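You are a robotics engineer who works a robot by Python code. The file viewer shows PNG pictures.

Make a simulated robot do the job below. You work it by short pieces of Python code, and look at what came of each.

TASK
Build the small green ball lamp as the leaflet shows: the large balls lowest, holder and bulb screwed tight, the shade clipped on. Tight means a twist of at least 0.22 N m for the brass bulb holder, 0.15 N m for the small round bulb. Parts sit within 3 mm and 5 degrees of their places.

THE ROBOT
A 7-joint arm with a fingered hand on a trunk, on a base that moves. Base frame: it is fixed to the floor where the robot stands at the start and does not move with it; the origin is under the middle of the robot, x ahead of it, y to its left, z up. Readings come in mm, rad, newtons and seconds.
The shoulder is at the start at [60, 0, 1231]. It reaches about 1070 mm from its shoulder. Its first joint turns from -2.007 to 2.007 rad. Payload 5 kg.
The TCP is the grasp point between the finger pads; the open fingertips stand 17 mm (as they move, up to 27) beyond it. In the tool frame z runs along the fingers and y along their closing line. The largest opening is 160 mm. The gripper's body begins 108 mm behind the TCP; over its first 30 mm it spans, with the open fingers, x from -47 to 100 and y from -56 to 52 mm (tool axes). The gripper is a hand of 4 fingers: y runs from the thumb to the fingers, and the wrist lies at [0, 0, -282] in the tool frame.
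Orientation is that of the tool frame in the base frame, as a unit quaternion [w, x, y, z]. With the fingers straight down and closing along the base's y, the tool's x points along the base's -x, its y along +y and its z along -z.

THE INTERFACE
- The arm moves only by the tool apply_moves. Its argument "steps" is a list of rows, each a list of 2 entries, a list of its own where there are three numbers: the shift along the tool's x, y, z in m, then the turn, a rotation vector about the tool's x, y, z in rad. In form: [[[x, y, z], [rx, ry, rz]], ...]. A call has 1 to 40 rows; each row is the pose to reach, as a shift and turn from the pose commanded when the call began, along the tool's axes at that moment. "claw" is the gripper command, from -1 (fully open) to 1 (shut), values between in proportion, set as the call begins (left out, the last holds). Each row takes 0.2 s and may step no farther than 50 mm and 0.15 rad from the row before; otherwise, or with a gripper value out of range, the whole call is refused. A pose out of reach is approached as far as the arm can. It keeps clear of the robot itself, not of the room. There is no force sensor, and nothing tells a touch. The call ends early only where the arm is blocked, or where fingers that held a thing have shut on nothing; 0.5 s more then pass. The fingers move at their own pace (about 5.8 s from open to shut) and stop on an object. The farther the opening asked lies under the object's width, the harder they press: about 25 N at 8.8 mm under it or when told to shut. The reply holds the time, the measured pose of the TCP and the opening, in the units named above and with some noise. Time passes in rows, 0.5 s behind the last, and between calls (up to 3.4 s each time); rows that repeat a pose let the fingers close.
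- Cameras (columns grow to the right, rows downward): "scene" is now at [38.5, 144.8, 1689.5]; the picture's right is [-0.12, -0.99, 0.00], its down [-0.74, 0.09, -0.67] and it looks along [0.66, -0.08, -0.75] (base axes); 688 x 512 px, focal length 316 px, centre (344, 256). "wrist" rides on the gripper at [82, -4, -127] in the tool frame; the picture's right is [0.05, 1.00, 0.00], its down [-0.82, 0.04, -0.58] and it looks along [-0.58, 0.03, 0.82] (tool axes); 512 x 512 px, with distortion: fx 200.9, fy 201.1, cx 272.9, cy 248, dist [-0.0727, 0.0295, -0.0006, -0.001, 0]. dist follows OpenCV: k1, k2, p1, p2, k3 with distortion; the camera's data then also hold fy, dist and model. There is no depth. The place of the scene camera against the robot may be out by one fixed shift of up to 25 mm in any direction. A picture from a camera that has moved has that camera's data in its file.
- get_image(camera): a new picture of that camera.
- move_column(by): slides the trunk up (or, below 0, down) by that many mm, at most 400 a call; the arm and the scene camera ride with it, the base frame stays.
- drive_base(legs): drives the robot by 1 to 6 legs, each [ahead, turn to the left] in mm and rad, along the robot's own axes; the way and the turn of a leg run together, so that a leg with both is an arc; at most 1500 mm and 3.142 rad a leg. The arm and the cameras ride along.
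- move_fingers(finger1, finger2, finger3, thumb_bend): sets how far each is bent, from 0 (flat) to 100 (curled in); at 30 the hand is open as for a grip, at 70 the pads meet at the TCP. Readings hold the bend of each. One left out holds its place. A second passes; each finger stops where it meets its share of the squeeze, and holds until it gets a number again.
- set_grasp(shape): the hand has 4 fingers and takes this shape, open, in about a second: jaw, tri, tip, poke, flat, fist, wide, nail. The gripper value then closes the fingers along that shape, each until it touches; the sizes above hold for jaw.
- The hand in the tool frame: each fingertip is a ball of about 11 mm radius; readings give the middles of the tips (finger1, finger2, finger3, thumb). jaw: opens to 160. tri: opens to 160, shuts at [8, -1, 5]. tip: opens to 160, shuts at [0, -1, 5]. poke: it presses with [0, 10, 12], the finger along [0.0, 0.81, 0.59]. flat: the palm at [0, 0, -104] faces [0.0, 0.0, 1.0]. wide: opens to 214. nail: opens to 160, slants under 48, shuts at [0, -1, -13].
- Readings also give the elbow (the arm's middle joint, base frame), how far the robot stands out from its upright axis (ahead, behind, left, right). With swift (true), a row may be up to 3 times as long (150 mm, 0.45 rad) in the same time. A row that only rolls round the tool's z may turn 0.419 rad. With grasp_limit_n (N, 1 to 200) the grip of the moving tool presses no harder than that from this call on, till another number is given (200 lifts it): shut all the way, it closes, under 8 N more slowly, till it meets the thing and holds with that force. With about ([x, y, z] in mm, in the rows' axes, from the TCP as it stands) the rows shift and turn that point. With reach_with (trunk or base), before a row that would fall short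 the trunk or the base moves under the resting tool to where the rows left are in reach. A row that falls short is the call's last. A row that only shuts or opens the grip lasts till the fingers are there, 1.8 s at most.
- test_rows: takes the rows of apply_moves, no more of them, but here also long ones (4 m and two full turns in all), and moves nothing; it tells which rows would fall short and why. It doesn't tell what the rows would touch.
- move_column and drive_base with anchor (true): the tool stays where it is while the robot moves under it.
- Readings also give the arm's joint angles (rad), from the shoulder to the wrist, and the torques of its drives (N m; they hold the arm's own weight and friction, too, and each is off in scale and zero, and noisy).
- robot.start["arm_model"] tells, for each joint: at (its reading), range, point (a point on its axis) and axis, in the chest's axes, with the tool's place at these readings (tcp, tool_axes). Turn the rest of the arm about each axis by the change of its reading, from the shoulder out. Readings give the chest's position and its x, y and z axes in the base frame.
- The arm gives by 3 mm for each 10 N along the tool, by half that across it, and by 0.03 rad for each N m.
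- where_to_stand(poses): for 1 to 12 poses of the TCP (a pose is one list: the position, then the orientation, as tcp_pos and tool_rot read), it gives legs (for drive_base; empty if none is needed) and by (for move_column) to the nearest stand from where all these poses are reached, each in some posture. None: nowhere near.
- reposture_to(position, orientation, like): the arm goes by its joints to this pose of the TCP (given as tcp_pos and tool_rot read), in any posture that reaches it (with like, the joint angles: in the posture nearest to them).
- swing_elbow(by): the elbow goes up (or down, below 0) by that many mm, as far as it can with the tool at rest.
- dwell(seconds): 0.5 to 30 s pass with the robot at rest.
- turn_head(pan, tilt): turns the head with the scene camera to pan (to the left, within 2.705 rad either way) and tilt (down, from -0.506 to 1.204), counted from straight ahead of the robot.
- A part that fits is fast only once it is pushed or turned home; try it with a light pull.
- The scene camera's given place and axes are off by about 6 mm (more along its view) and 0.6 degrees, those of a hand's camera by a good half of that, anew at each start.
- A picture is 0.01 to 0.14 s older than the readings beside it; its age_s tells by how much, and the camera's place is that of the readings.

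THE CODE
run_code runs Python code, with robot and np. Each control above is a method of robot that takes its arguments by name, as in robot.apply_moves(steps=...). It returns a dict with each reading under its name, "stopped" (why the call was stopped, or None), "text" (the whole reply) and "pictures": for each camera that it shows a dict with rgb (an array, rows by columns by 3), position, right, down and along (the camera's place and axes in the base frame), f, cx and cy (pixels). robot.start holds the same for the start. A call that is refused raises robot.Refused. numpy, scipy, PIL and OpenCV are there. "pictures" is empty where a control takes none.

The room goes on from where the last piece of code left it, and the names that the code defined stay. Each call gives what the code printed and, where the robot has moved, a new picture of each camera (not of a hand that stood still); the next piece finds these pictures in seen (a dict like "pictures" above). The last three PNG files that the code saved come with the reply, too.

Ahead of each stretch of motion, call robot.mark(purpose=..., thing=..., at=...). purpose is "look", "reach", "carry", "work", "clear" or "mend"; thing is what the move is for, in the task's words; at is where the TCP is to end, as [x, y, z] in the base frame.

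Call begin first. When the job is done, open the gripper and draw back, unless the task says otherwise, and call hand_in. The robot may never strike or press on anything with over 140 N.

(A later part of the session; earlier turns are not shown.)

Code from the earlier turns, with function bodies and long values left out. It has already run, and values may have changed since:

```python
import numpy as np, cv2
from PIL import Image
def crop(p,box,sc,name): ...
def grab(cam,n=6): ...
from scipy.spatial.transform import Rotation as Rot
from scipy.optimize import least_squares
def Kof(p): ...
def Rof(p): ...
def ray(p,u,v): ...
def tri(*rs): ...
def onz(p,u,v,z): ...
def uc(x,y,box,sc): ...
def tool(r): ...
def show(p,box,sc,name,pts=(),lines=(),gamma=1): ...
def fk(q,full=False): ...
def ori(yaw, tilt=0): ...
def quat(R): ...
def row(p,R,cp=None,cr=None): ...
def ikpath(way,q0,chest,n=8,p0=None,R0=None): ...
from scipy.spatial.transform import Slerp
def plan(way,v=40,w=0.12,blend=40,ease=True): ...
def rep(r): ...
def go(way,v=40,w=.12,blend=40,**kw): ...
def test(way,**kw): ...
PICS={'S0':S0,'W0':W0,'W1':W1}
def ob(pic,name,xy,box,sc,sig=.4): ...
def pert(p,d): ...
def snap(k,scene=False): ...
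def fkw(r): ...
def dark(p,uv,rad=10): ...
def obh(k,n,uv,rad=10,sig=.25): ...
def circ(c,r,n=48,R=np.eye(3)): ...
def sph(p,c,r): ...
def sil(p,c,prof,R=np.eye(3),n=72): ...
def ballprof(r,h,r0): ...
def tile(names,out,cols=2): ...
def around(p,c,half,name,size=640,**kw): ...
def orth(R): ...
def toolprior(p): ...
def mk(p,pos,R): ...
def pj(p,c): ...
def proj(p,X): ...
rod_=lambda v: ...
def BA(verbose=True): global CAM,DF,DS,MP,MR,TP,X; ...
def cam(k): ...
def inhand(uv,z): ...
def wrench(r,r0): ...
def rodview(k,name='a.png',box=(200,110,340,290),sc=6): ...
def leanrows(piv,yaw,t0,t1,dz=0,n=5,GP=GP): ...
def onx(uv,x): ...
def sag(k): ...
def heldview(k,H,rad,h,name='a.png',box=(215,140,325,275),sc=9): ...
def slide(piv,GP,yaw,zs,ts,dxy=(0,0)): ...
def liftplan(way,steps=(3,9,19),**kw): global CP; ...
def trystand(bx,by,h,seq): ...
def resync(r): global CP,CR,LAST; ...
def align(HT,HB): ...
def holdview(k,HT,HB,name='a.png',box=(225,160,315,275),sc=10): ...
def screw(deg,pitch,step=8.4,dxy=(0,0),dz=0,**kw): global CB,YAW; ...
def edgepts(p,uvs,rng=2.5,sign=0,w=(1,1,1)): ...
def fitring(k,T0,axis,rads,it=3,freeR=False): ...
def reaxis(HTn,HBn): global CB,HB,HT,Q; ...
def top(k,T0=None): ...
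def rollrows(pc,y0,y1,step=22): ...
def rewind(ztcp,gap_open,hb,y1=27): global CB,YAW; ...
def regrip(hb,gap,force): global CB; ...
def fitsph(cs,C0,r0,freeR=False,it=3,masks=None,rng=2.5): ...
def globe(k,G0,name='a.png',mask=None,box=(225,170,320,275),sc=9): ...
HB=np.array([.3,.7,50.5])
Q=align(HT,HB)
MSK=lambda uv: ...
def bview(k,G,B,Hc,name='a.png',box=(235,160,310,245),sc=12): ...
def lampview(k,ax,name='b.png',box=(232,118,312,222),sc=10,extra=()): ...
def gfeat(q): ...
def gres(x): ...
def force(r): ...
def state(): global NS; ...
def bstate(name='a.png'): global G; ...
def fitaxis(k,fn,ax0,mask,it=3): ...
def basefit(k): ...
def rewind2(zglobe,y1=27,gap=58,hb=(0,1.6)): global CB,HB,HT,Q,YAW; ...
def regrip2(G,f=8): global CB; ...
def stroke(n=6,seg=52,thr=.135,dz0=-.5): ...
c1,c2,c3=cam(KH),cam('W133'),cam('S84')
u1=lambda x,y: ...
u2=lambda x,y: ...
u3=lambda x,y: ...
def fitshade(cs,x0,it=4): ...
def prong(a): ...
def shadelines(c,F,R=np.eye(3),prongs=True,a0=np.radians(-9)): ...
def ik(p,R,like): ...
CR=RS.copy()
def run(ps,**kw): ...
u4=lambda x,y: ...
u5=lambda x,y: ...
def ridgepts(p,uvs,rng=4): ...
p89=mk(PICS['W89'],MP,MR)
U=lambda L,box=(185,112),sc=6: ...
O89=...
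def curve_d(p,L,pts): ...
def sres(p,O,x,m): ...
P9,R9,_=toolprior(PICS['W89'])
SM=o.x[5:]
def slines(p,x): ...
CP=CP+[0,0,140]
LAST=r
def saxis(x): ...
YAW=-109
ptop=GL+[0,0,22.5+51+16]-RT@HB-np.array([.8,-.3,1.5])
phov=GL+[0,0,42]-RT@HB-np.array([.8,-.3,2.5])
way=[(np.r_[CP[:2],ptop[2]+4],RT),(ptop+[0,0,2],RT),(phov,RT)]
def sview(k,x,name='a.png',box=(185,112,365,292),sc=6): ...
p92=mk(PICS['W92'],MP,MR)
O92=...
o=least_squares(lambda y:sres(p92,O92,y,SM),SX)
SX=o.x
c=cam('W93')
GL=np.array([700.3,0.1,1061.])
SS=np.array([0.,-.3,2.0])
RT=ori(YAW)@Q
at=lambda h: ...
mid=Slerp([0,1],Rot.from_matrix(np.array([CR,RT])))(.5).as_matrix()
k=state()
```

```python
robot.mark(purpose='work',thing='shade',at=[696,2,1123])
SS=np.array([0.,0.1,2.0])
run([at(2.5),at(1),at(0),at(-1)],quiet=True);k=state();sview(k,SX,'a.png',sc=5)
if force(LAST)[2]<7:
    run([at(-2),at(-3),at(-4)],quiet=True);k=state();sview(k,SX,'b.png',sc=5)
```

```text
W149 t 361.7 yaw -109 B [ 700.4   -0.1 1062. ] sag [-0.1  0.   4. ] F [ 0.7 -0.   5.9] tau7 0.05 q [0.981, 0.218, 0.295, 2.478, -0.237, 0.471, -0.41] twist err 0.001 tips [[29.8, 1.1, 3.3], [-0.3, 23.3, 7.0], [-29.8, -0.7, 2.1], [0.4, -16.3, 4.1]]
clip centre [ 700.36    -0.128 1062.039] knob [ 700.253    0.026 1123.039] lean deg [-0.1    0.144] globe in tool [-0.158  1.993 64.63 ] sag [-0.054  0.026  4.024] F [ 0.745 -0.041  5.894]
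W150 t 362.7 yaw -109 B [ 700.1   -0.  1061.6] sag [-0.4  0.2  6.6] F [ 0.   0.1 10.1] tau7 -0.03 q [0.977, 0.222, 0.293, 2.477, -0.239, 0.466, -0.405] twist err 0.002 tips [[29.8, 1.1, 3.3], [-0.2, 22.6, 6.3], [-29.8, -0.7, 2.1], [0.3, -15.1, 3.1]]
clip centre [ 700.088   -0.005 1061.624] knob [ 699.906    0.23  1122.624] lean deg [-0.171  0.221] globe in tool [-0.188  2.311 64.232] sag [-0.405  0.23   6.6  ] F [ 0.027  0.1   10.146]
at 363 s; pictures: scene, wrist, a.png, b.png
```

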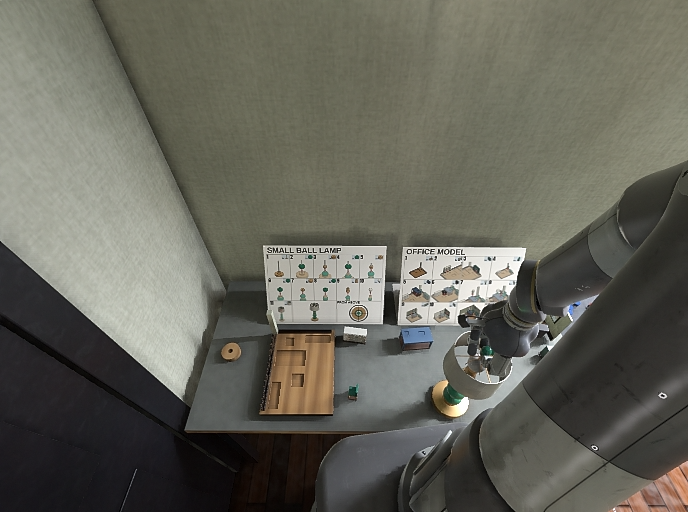

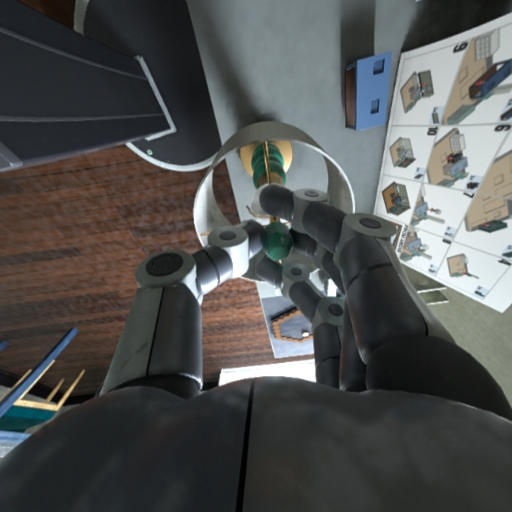

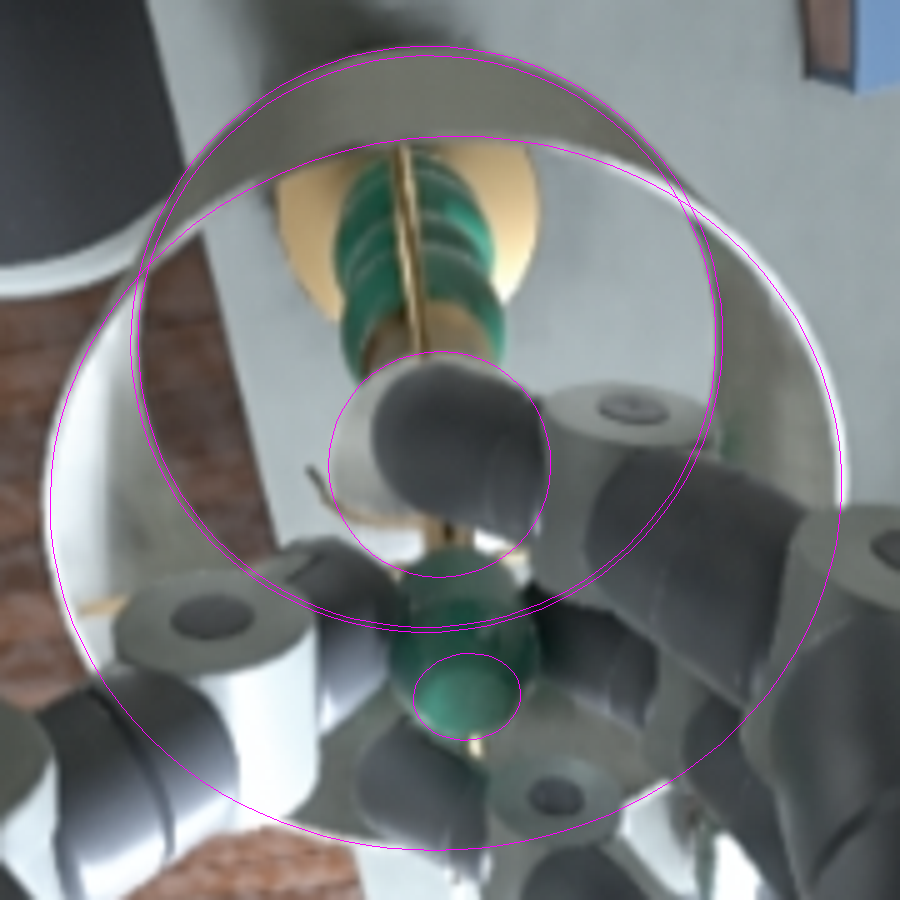

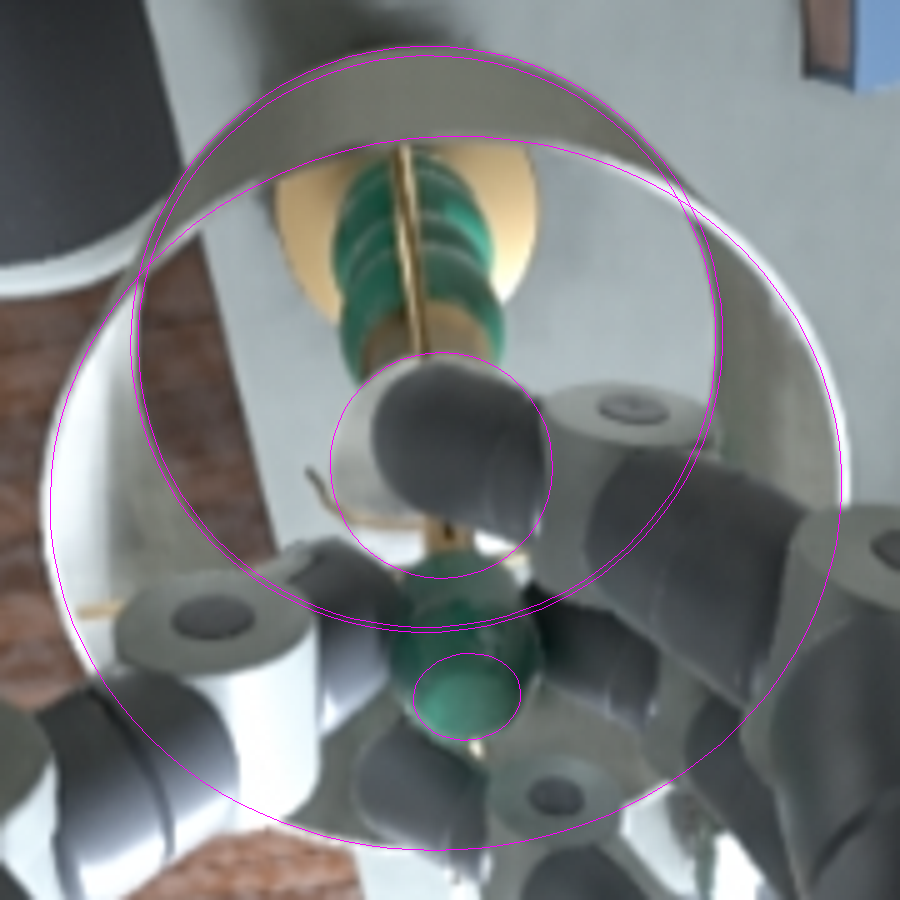

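```python
run([at(-5.3),at(-6.6),at(-8)],force=24,quiet=True);k=state();sview(k,SX,'a.png',sc=6)
def autofit(k,x0,it=3):
    p=mk(PICS[k],MP,MR);x=np.array(x0,float)
    for _ in range(it):
        L=slines(p,x);uv=proj(p,L[0][:-1]);E=ridgepts(p,uv,3);z=(E[:,:2]-[185,112])*6
        m=(E[:,4]>25)&(((z[:,0]>700)&(z[:,1]<590))|((z[:,0]>740)&(z[:,0]<800)&(z[:,1]>930))|((z[:,0]>360)&(z[:,0]<470)&(z[:,1]>950)))
        uv=proj(p,circ(x[:3]+Rot.from_rotvec([x[3],x[4],0]).apply([0,0,SM[0]]),SM[1]+1.1,90,Rot.from_rotvec([x[3],x[4],0]).as_matrix())[:-1]);E3=edgepts(p,uv,2);z3=(E3[:,:2]-[185,112])*6;m3=(E3[:,4]>3)&(z3[:,0]<130)&(z3[:,1]>450)&(z3[:,1]<790)
        uv=proj(p,L[1][:-1]);E2=edgepts(p,uv,2.5);z2=(E2[:,:2]-[185,112])*6
        m2=(E2[:,4]>1.5)&(((z2[:,0]<290)&(z2[:,1]>350)&(z2[:,1]<670))|((z2[:,0]>800)&(z2[:,1]>290)&(z2[:,1]<470)))
        def f(y):
            R=Rot.from_rotvec([y[3],y[4],0]).as_matrix();a=R[:,2]
            return np.r_[curve_d(p,circ(y[:3]+a*SM[0],SM[1],120,R),E[m,:2]),curve_d(p,circ(y[:3]+a*SM[0],SM[1]+1.1,120,R),E3[m3,:2]),curve_d(p,circ(y[:3]+a*112,SM[2],120,R),E2[m2,:2])]
        o=least_squares(f,x,loss='soft_l1',f_scale=.3);x=o.x
    P_,R,_=toolprior(PICS[k]);a,b=saxis(x)
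    print(k,x[:3],np.degrees(x[3:]),np.std(o.fun).round(2),len(o.fun),'clip',P_+R@b,'lean',np.degrees((R@(a-b)/61)[:2]));return x
for kk in ['W93','W148','W149','W150',k]: x_=autofit(kk,SX)
```

```text
W151 t 363.7 yaw -109 B [ 698.     1.  1058.8] sag [-2.7  1.3  7.7] F [-4.9  1.6 17.4] tau7 0.05 q [0.979, 0.225, 0.291, 2.484, -0.237, 0.452, -0.401] twist err -0.001 tips [[30.3, -2.6, 0.9], [-0.5, 24.9, 7.0], [-29.7, -4.0, 0.7], [-0.5, -12.8, 1.5]]
clip centre [ 698.022    1.041 1058.753] knob [ 697.659    1.288 1119.752] lean deg [-0.341  0.232] globe in tool [-0.518  4.764 61.499] sag [-2.654  1.3    7.713] F [-4.913  1.629 17.43 ]
W93 [-0.705  5.499  2.983] [2.822 0.151] 0.18 53 clip [ 701.358   -0.576 1101.451] lean [-2.09   0.854]
W148 [-0.864  5.548  2.83 ] [ 2.484 -0.277] 0.14 54 clip [ 700.649   -0.216 1065.036] lean [-0.203  0.61 ]
W149 [-0.808  5.737  2.27 ] [3.05  0.261] 0.15 54 clip [ 700.58    -0.381 1062.473] lean [0.037 0.045]
W150 [-0.718  5.74   1.458] [3.189 0.317] 0.17 53 clip [ 700.179   -0.05  1062.869] lean [0.08  0.024]
W151 [-0.689  8.389 -0.377] [3.543 0.248] 0.17 52 clip [ 700.143    0.259 1061.983] lean [ 0.266 -0.016]
at 364 s; pictures: scene, wrist, a.png
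```

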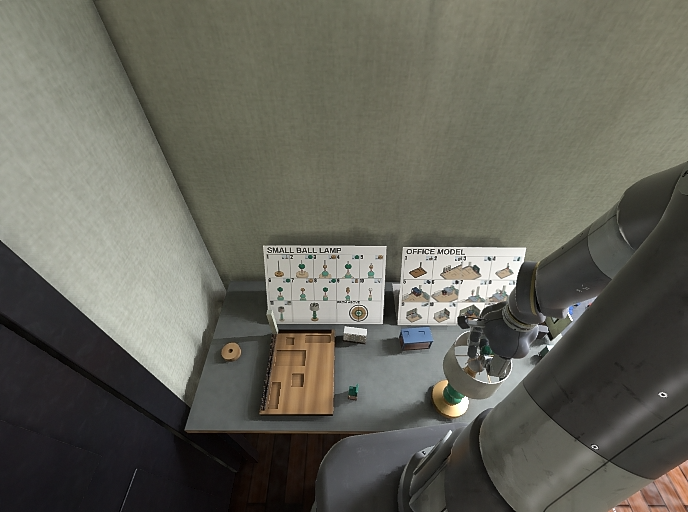

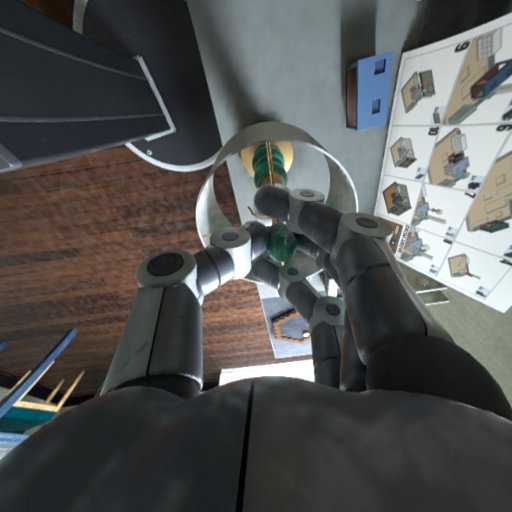

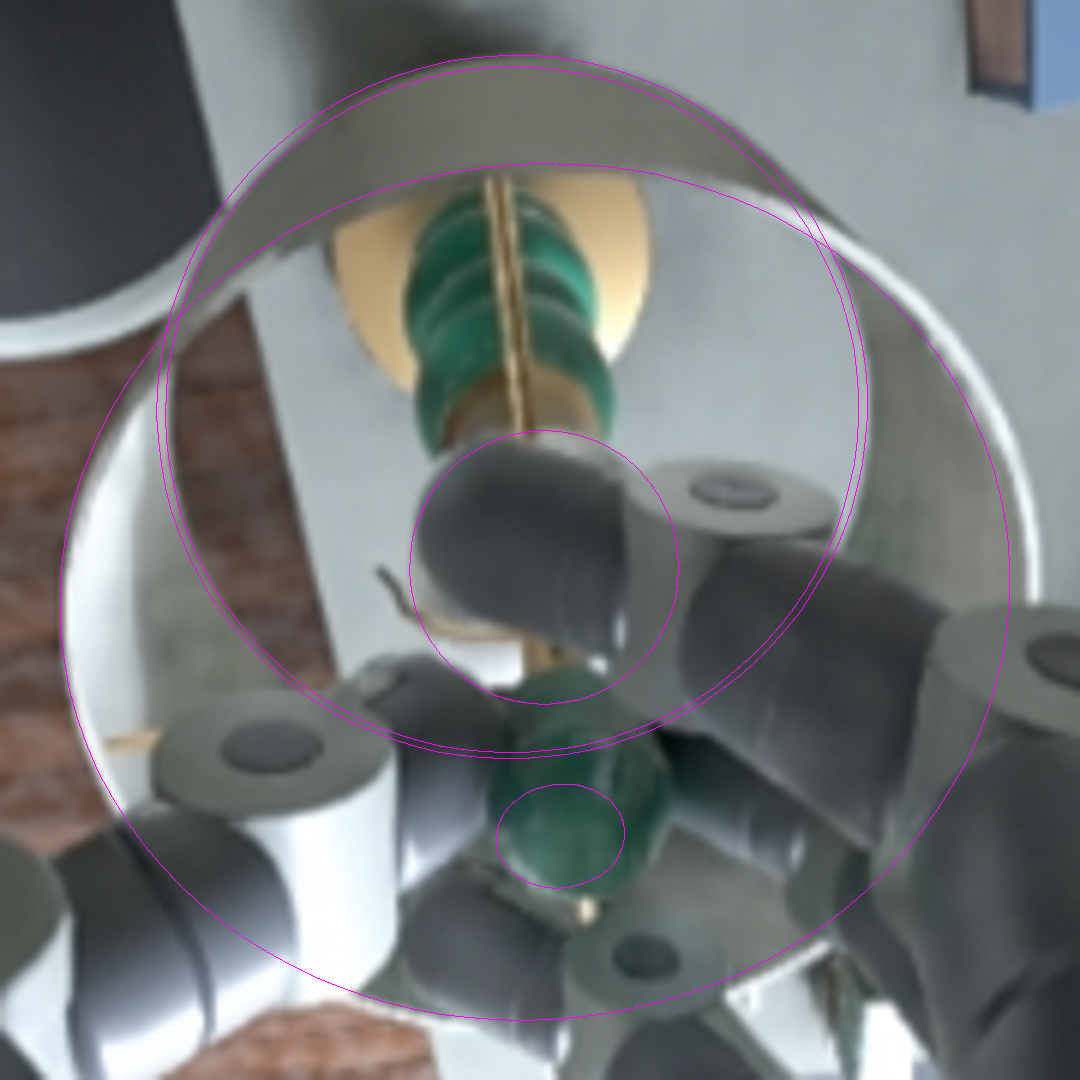

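```python
dl=RT@np.array([0,-3.2,0]);dl[2]=0
ath=lambda h,f=1:(at(h)[0]+dl*f,RT)
run([ath(-7,.6),ath(-5),ath(-2.5),ath(0),ath(1.5),ath(2.7)],quiet=True);k=state();x_=autofit(k,x_);sview(k,x_,sc=5)
```

```text
W152 t 365.5 yaw -109 B [ 697.5    1.9 1063.1] sag [-0.1  1.1  1.3] F [ 1.8 -1.  -0.4] tau7 0.0 q [0.984, 0.206, 0.297, 2.489, -0.227, 0.468, -0.419] twist err 0.002 tips [[30.3, -2.6, 0.9], [-0.3, 27.1, 7.9], [-29.7, -4.0, 0.7], [0.1, -10.8, 2.3]]
W152 [-0.587 10.036  1.293] [ 5.558 -0.343] 0.26 52 clip [ 699.054    0.79  1064.767] lean [ 2.471 -0.163]
clip centre [ 699.054    0.79  1064.767] knob [ 701.684    0.616 1125.71 ] lean deg [ 2.471 -0.163] globe in tool [-1.181  5.321 65.845] sag [-0.058  1.088  1.335] F [ 1.827 -0.995 -0.449]
at 366 s; pictures: scene, wrist, a.png
```

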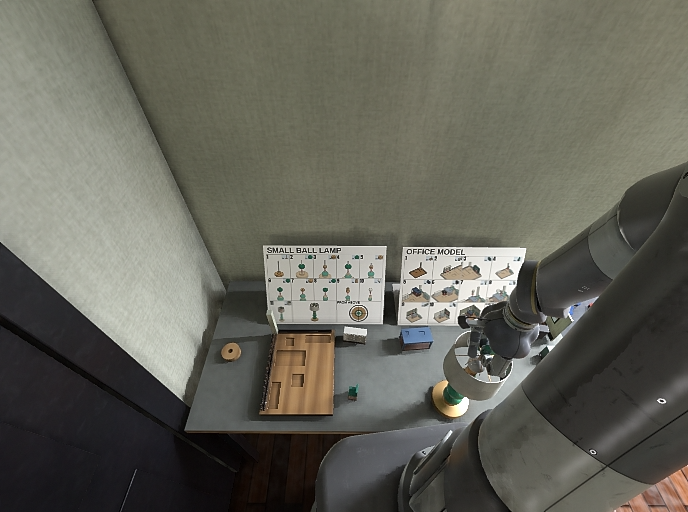

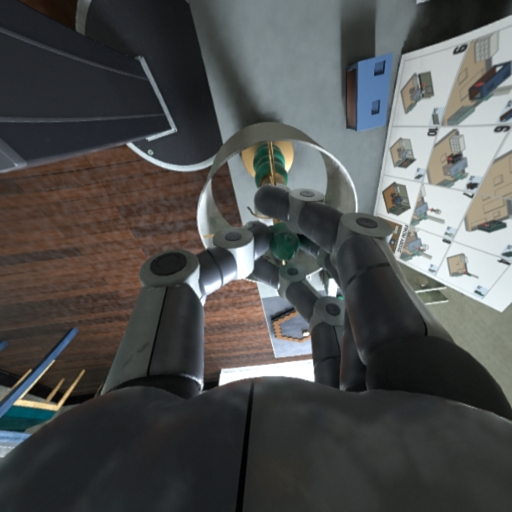

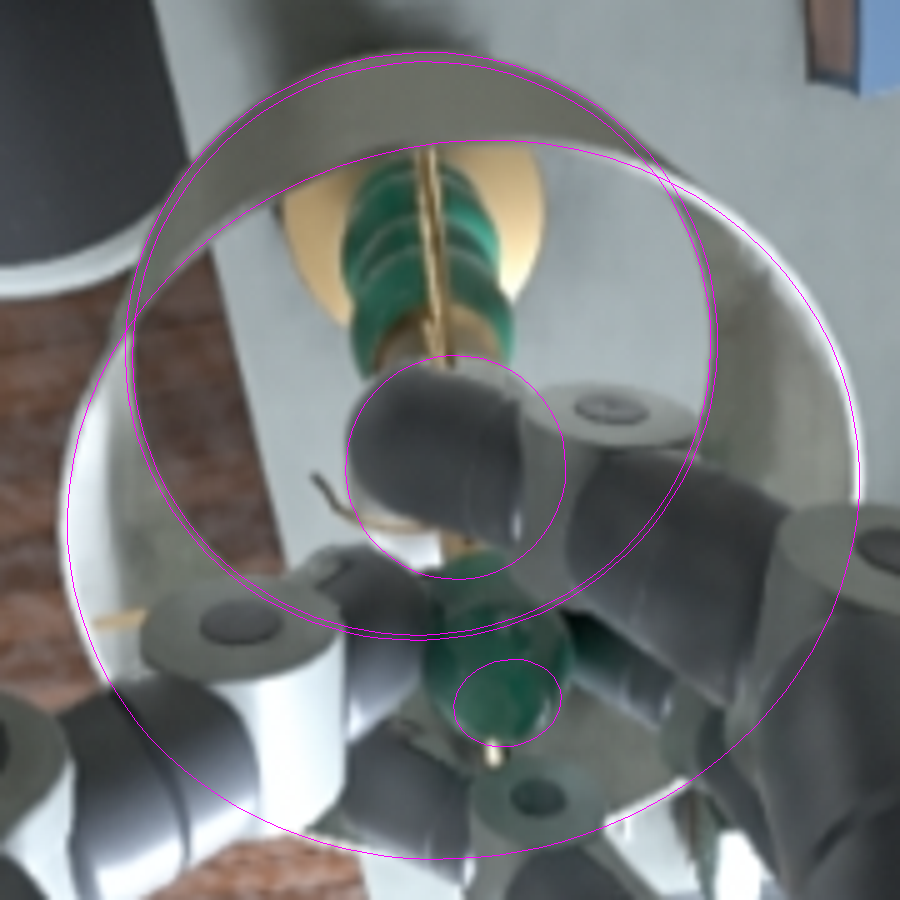

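```python
c5=cam('W89');show(c5,(238,170,308,235),15,'a.png',gamma=.7)
show(c1,(118,76,172,142),16,'b.png',gamma=.7)
```

```text
at 366 s; pictures: a.png, b.png
```

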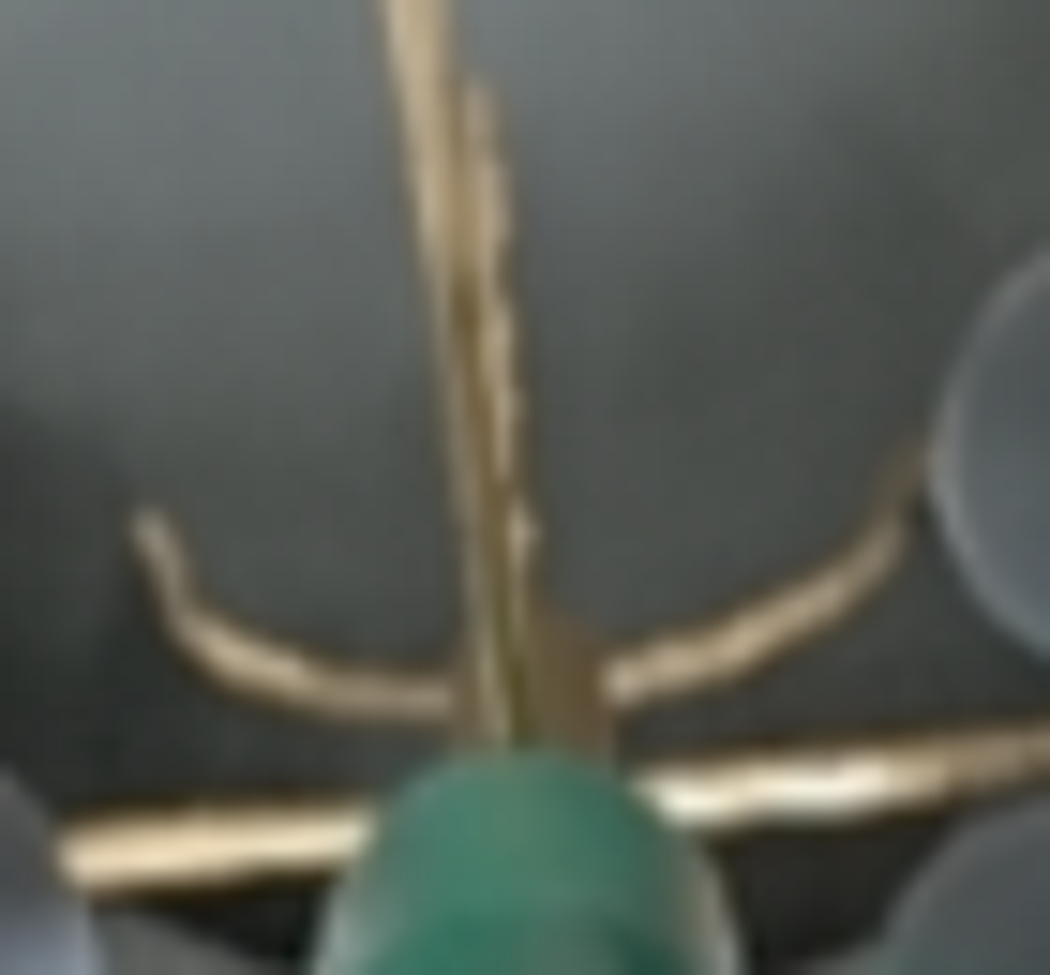

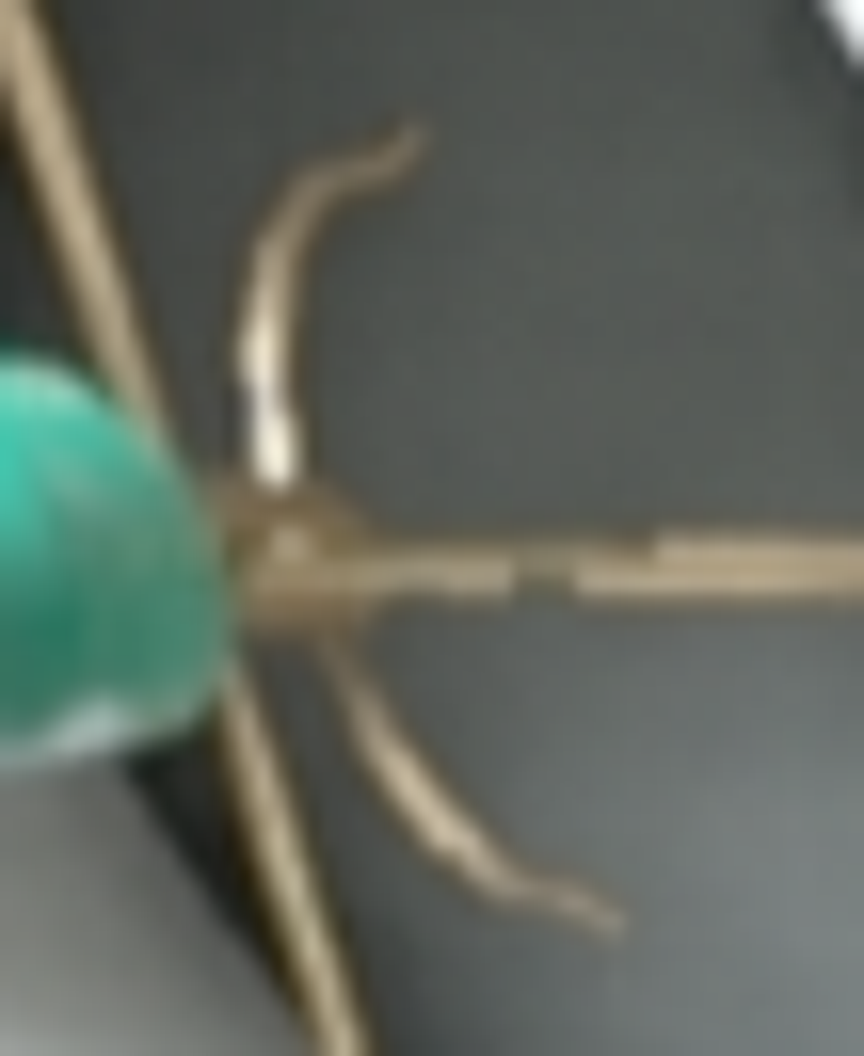

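```python
x89=least_squares(lambda y:sres(p89,O89,y,SM),np.r_[-1,2.3,3.7,0,0]).x
F9=P9+R9@x89[:3];print(F9, autofit('W89',x89))
def prof(c,pts,F,az):
    e=np.array([np.cos(az),np.sin(az),0]);n=np.array([-e[1],e[0],0]);out=[]
    for uv in pts:
        o,d=ray(c,*uv);X_=o+d*((F-o)@n)/(d@n);out.append([(X_-F)@e,F[2]-X_[2]])
    return np.array(out)
sp=U([(345,690),(450,681),(600,666),(810,645)]);Z=[onz(c5,*uv,F9[2]-23) for uv in sp];az=np.arctan2(*(Z[-1]-Z[0])[[1,0]]);print(np.degrees(az),prof(c5,sp,F9,az))
Lp=U([(145,515),(168,572),(195,630),(260,672),(330,697),(440,700)],(238,170),15);Rp=U([(920,445),(897,500),(880,555),(820,605),(730,655),(620,683)],(238,170),15)
a,b=prof(c5,Lp,F9,az),prof(c5,Rp,F9,az);print(a,b)
pts=np.r_[a[1:],b[1:]];o=least_squares(lambda y:np.hypot(pts[:,0]-y[0],pts[:,1]-y[1])-y[2],[0,61,23.5]);print(o.x,o.fun)
print('front tip',prof(c5,U([(477,88)],(238,170),15),F9,az+np.pi/2), 'hub edge',prof(c5,U([(535,592)],(238,170),15),F9+5*np.array([.33,.945,0]),az))
o_,d_=ray(c1,*u1(398,540));Ft=o_+d_*(F9[2]+17-o_[2])/d_[2]-[0,0,17];print(Ft)
a=prof(c1,U([(420,132),(385,165),(320,188),(278,255),(262,350),(275,470)],(118,76),16),Ft,az+np.pi/2);b=prof(c1,U([(620,925),(570,900),(505,888),(440,830),(380,745),(340,660)],(118,76),16),Ft,az+np.pi/2);print(a,b)
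pts=np.r_[a[1:],b[1:]];o=least_squares(lambda y:np.hypot(pts[:,0]-y[0],pts[:,1]-y[1])-y[2],[0,61,23.5]);print(o.x,o.fun)
```

```text
W89 [-0.823  2.569  3.107] [-0.247  0.057] 0.26 39 clip [ 858.122 -104.798  832.456] lean [0.035 0.12 ]
[ 857.824 -104.701  892.87 ] [-0.823  2.569  3.107 -0.004  0.001]
-9.51868872475566 [[-26.864  22.24 ]
 [-11.398  21.816]
 [ 10.26   21.932]
 [ 40.2    22.24 ]]
[[-27.9    71.965]
 [-25.093  61.391]
 [-22.221  51.442]
 [-17.276  44.041]
 [-12.474  39.413]
 [ -5.487  37.443]] [[27.409 69.977]
 [24.926 60.845]
 [22.998 52.248]
 [18.584 45.579]
 [12.564 39.678]
 [ 5.671 37.307]]
[ 0.013 61.487 24.824] [ 0.283 -0.426 -0.261  0.538 -0.158  0.098 -0.051 -0.37   0.339  0.01 ]
front tip [[29.859 62.609]] hub edge [[ 0.11  40.962]]
[ 856.864 -104.375  892.87 ]
[[-27.566  72.546]
 [-24.965  65.847]
 [-22.746  55.476]
 [-18.176  47.055]
 [-12.217  41.235]
 [ -4.846  38.307]] [[28.594 72.319]
 [25.939 64.765]
 [24.164 54.683]
 [19.338 47.124]
 [13.077 41.849]
 [ 7.281 39.639]]
[ 0.512 63.621 25.264] [ 0.31  -0.621 -0.29   0.488  0.611  0.188  0.02  -0.233 -0.126 -0.345]
at 366 s; pictures: none, as the robot has not moved
```

```python
xa=autofit('W89',x89)
def prof_t(p,x,pts,azt):
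    R=Rot.from_rotvec([x[3],x[4],0]).as_matrix();e=R@np.array([np.cos(azt),np.sin(azt),0]);a=R[:,2];n=np.cross(a,e);out=[]
    for uv in pts:
        o,d=ray(p,*uv);X_=o+d*((x[:3]-o)@n)/(d@n)-x[:3];out.append([X_@e,X_@a])
    return np.array(out)
et=R9.T@np.array([np.cos(az),np.sin(az),0]);azt=np.arctan2(et[1],et[0])
pts=np.r_[prof_t(p89,xa,Lp[1:],azt),prof_t(p89,xa,Rp[1:],azt)];print('arc',least_squares(lambda y:np.hypot(pts[:,0]-y[0],pts[:,1]-y[1])-y[2],[0,61,23.5]).x)
def globeon(k,x,show_=True):
    p=mk(PICS[k],MP,MR);R=Rot.from_rotvec([x[3],x[4],0]).as_matrix();y=np.array([0,63.])
    C=lambda y:x[:3]+R@np.array([0,y[0],y[1]])
    for _ in range(3):
        E=edgepts(p,proj(p,sph(p,C(y),22.5)[:-1]),1.6);u,v=E[:,0],E[:,1];cu,cv=proj(p,C(y))[0]
        ang=np.degrees(np.arctan2(-(v-cv),u-cu));m=(E[:,4]>.5)&(ang>55)&(ang<170)
        o=least_squares(lambda y:curve_d(p,sph(p,C(y),22.5),E[m,:2]),y,loss='soft_l1',f_scale=.2);y=o.x
    print(k,'globe along shade axis',y,np.std(o.fun).round(2),m.sum())
    arc=np.array([x[:3]+R@np.array([np.cos(azt)*24.8*np.sin(t),np.sin(azt)*24.8*np.sin(t),62-24.8*np.cos(t)]) for t in np.linspace(-1.57,1.57,30)])
    show(p,(240,172,300,232),9,'a.png',gamma=.8,lines=[sph(p,C(y),22.5),arc]);return np.array(Image.open('a.png'))
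ims=[globeon(kk,autofit(kk,x0)) for kk,x0 in [('W148',SX),('W149',SX),('W150',SX),('W152',x_)]]
Image.fromarray(np.vstack([np.hstack(ims[:2]),np.hstack(ims[2:])])).save('a.png')
```

```text
W89 [-0.823  2.569  3.107] [-0.247  0.057] 0.26 39 clip [ 858.122 -104.798  832.456] lean [0.035 0.12 ]
arc [-0.302 62.079 24.824]
W148 [-0.864  5.548  2.83 ] [ 2.484 -0.277] 0.14 54 clip [ 700.649   -0.216 1065.036] lean [-0.203  0.61 ]
W148 globe along shade axis [ 0.137 64.465] 0.32 13
W149 [-0.808  5.737  2.27 ] [3.05  0.261] 0.15 54 clip [ 700.58    -0.381 1062.473] lean [0.037 0.045]
W149 globe along shade axis [ 0.46  62.926] 0.33 14
W150 [-0.718  5.74   1.458] [3.189 0.317] 0.17 53 clip [ 700.179   -0.05  1062.869] lean [0.08  0.024]
W150 globe along shade axis [ 0.965 63.056] 0.36 13
W152 [-0.58  10.032  1.317] [ 5.56  -0.342] 0.27 52 clip [ 699.052    0.799 1064.743] lean [ 2.472 -0.165]
W152 globe along shade axis [ 0.488 65.136] 0.52 13
at 366 s; pictures: a.png
```

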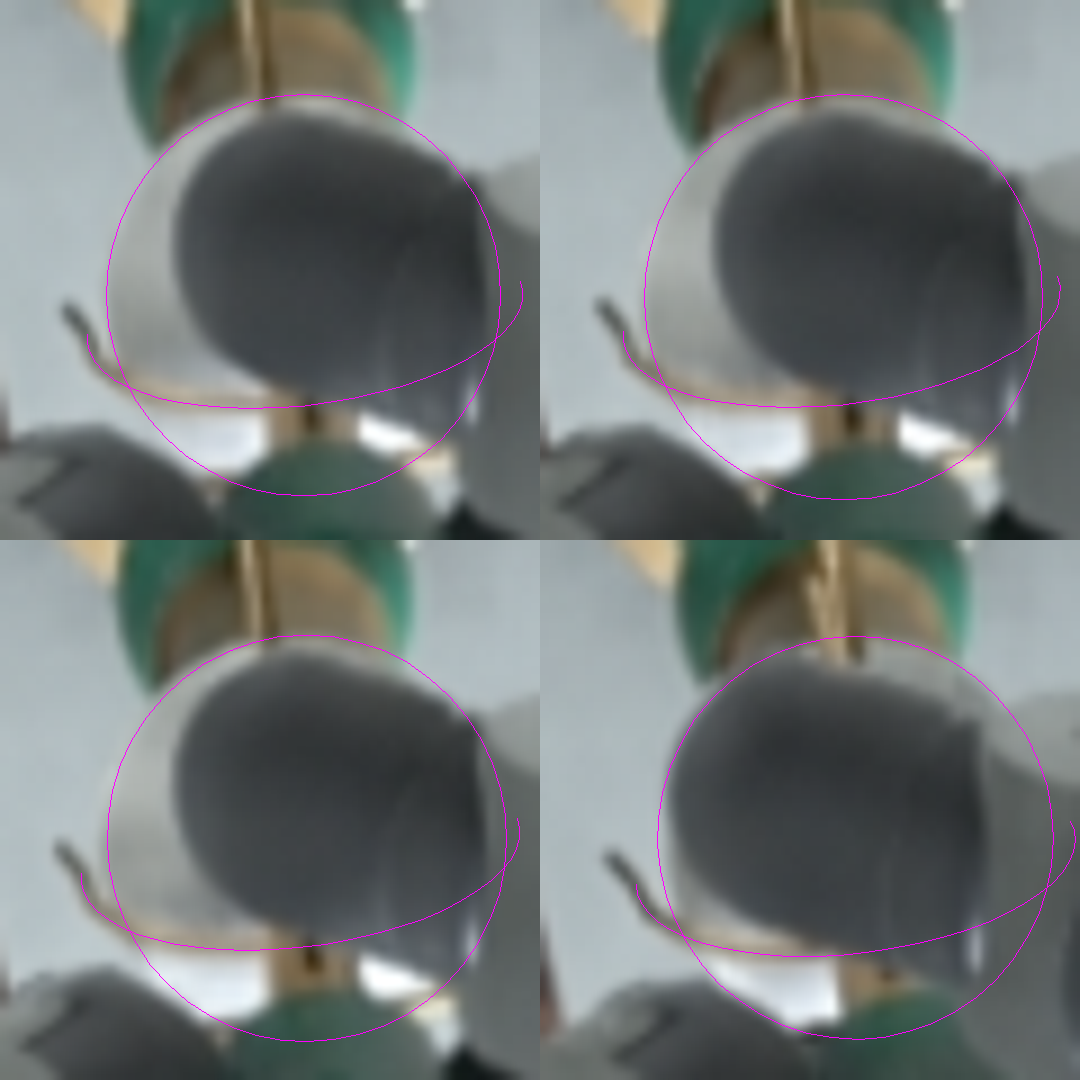

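```python
robot.mark(purpose='work',thing='shade',at=[690,3,1120])
def saxis(x):
    a=Rot.from_rotvec([x[3],x[4],0]).as_matrix()[:,2];return x[:3],x[:3]+a*63
SX=x_.copy();GL=np.array([700.3,0.,1060.6]);SS=np.array([-.1,.3,2.0])
reaxis(*saxis(SX));RT=ori(YAW)@Q
mid=Slerp([0,1],Rot.from_matrix(np.array([CR,RT])))(.4).as_matrix()
rows=[(GL+[0,0,9]-mid@HB-SS,mid),at(17),at(24),at(24),at(17),at(11),at(7),at(4),at(2),at(0),at(-1.5)]
print(robot.test_rows(steps=[row(*a) for a in rows+[at(-22)]])['text'].split('\n')[0],ik(*at(-15),np.array(LAST['joint angles'])))
run(rows,quiet=True);k=state();x_=autofit(k,SX);sview(k,x_,sc=5)
```

```text
every row is in reach [ 1.02   0.249  0.305  2.522 -0.184  0.343 -0.424]
W153 t 368.1 yaw -109 B [ 700.3    0.1 1060.2] sag [-0.1  0.7  3.1] F [ 2.3 -1.1  2. ] tau7 0.05 q [1.021, 0.199, 0.307, 2.522, -0.152, 0.394, -0.476] twist err 0.001 tips [[30.6, -2.4, 1.8], [0.7, 28.1, 7.4], [-29.8, -5.5, 0.9], [0.4, -9.8, 1.4]]
W153 [-0.616 10.697  1.084] [ 6.762 -0.125] 0.25 52 clip [ 699.702    0.487 1060.471] lean [ 1.098 -0.31 ]
clip centre [ 699.702    0.487 1060.471] knob [ 700.87     0.157 1123.459] lean deg [ 1.098 -0.31 ] globe in tool [-1.02   4.013 63.588] sag [-0.127  0.682  3.065] F [ 2.269 -1.065  1.97 ]
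at 368 s; pictures: scene, wrist, a.png
```

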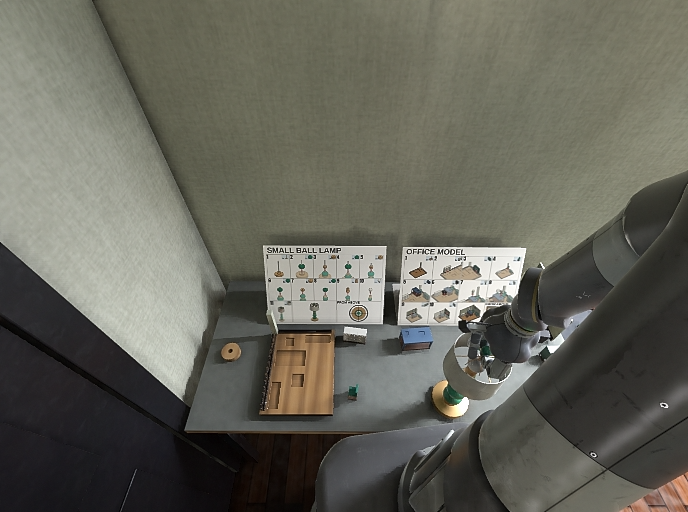

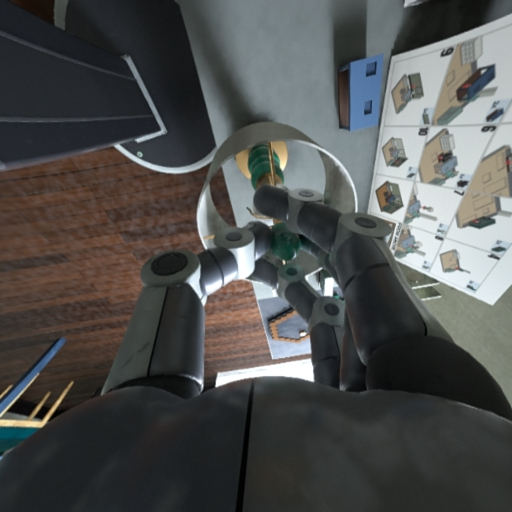

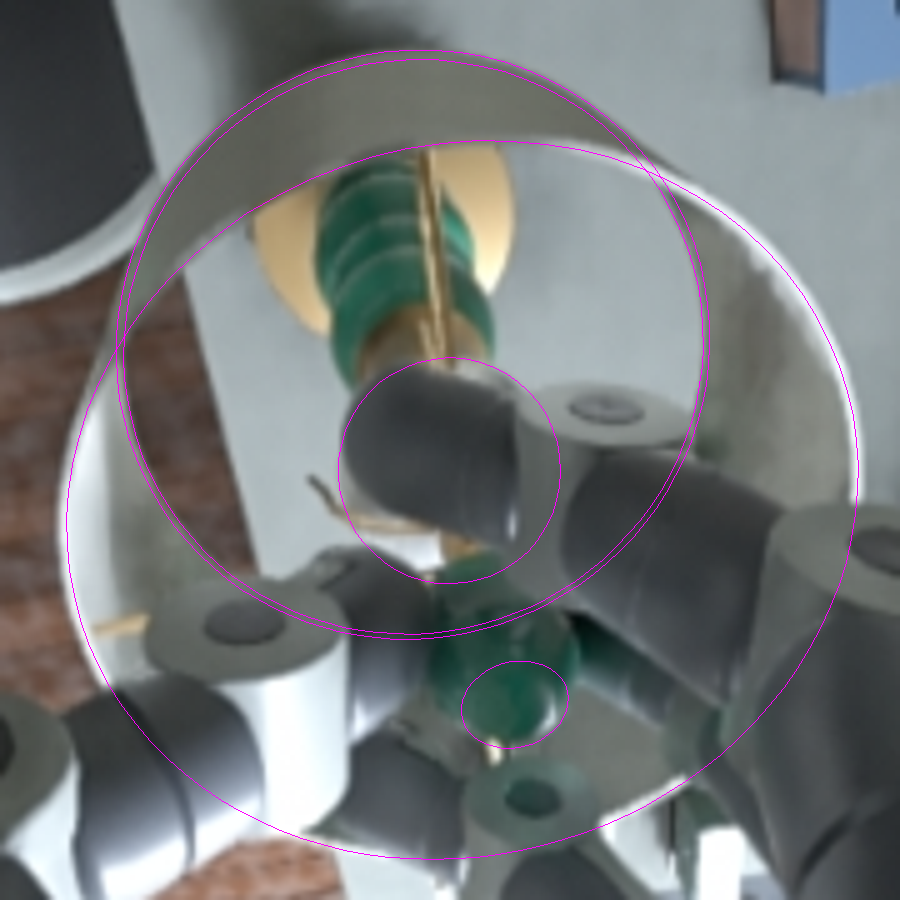

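```python
SS=np.array([.3,.2,2.0])
run([at(-3.5),at(-5.5),at(-7.5),at(-9)],quiet=True);k=state();x_=autofit(k,x_);sview(k,x_,'a.png',sc=5)
F=force(LAST)
if np.hypot(*F[:2])<4.5:
    run([at(-11),at(-13),at(-15)],quiet=True);k=state();x_=autofit(k,x_);sview(k,x_,'b.png',sc=5)
```

```text
W154 t 369.3 yaw -109 B [ 699.7    0.5 1058.4] sag [-0.8  0.9  8.7] F [-2.1 -0.1 12.8] tau7 0.02 q [1.03, 0.206, 0.312, 2.525, -0.141, 0.377, -0.482] twist err 0.0 tips [[30.3, -4.2, 0.7], [0.7, 28.1, 7.4], [-29.4, -6.1, 1.7], [0.3, -8.8, 1.8]]
W154 [-0.832 11.988 -1.2  ] [6.319 0.007] 0.36 51 clip [ 700.556    0.358 1061.086] lean [ 0.131 -0.39 ]
clip centre [ 700.556    0.358 1061.086] knob [ 700.696   -0.056 1124.084] lean deg [ 0.131 -0.39 ] globe in tool [-1.25   4.878 61.885] sag [-0.808  0.935  8.708] F [-2.119 -0.13  12.808]
W155 t 370.2 yaw -109 B [ 699.2    0.9 1055.6] sag [-1.6  1.6 11.8] F [-6.1 -0.5 27.6] tau7 0.01 q [1.03, 0.215, 0.311, 2.531, -0.14, 0.356, -0.473] twist err -0.003 tips [[30.3, -4.2, 0.7], [-0.8, 28.9, 7.7], [-29.4, -6.1, 1.7], [0.3, -6.4, -1.3]]
W155 [-0.748 13.42  -3.445] [ 6.79  -0.259] 0.34 51 clip [ 700.604    0.355 1060.663] lean [ 0.372 -0.039]
clip centre [ 700.604    0.355 1060.663] knob [ 701.       0.314 1123.662] lean deg [ 0.372 -0.039] globe in tool [-1.467  5.795 59.155] sag [-1.608  1.64  11.818] F [-6.079 -0.46  27.61 ]
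at 370 s; pictures: scene, wrist, a.png, b.png
```

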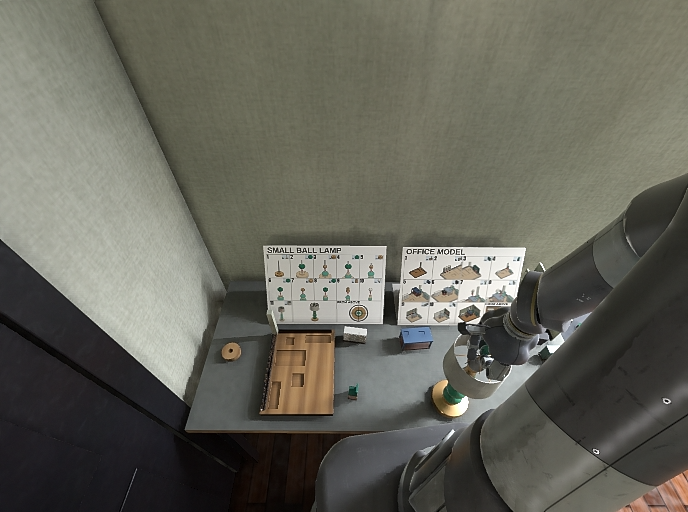

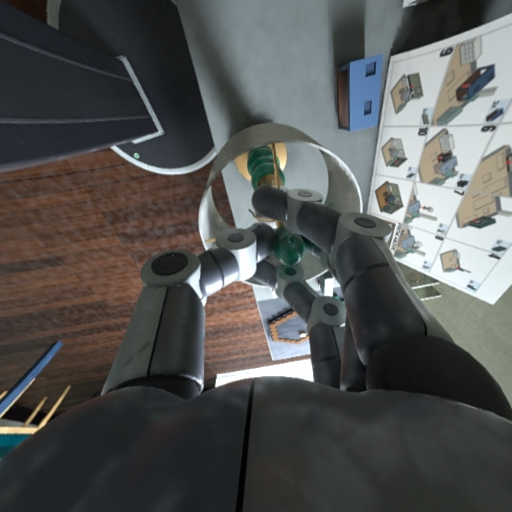

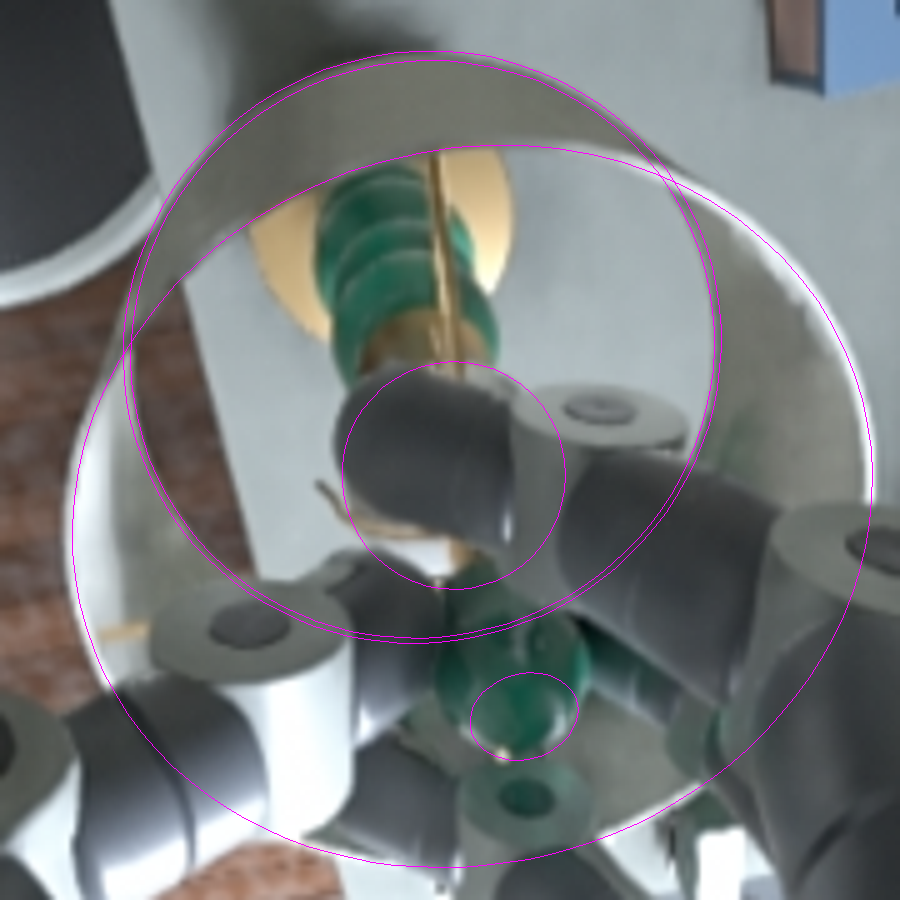

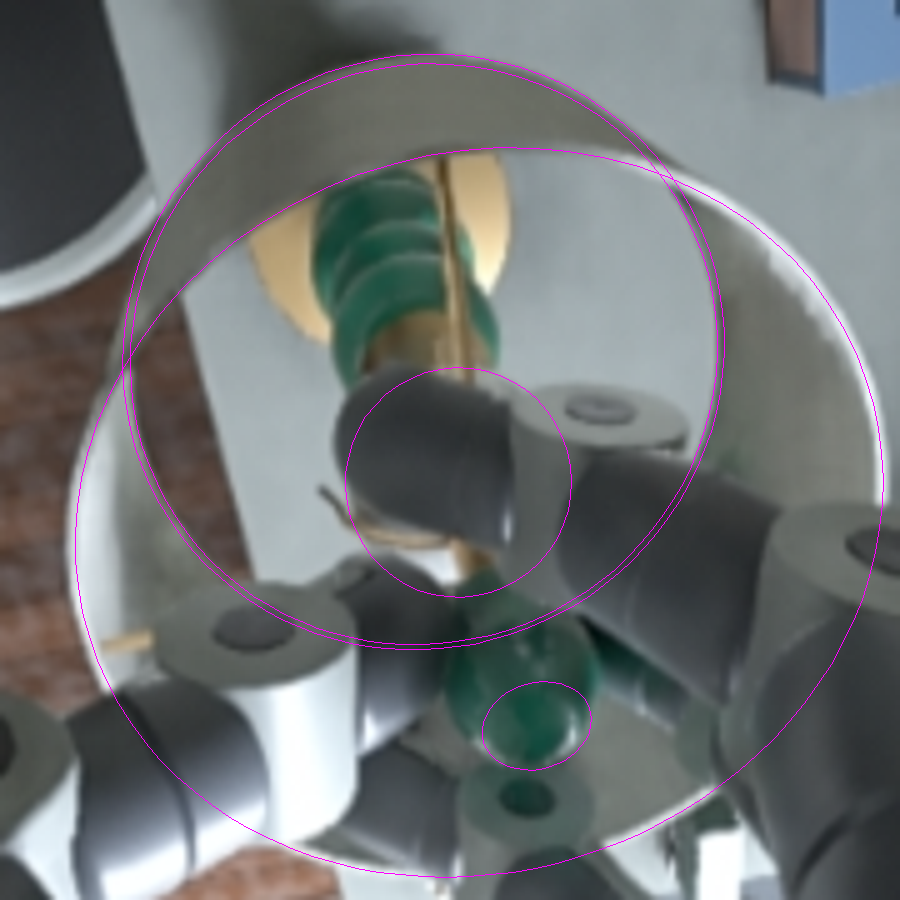

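```python
dl=np.array([-2.7,.6,0])
run([ath(-14,.5),ath(-11.5,.85),ath(-9),ath(-7),ath(-6)],quiet=True);k=state();x_=autofit(k,x_);sview(k,x_,'a.png',sc=5)
```

```text
W156 t 371.4 yaw -109 B [ 697.6    1.  1057. ] sag [-0.1  0.8  4.3] F [ 1.2 -2.   4.2] tau7 0.04 q [1.035, 0.202, 0.312, 2.534, -0.136, 0.374, -0.489] twist err -0.001 tips [[30.3, -4.2, 0.7], [0.3, 30.2, 9.5], [-29.4, -6.1, 1.7], [0.2, -6.8, 0.2]]
W156 [-0.785 14.091 -1.933] [ 6.234 -0.196] 0.48 52 clip [ 700.332   -0.031 1060.64 ] lean [ 0.236 -0.195]
clip centre [ 700.332   -0.031 1060.64 ] knob [ 700.583   -0.238 1123.639] lean deg [ 0.236 -0.195] globe in tool [-0.982  7.205 60.73 ] sag [-0.141  0.779  4.34 ] F [ 1.174 -1.993  4.247]
at 371 s; pictures: scene, wrist, a.png
```

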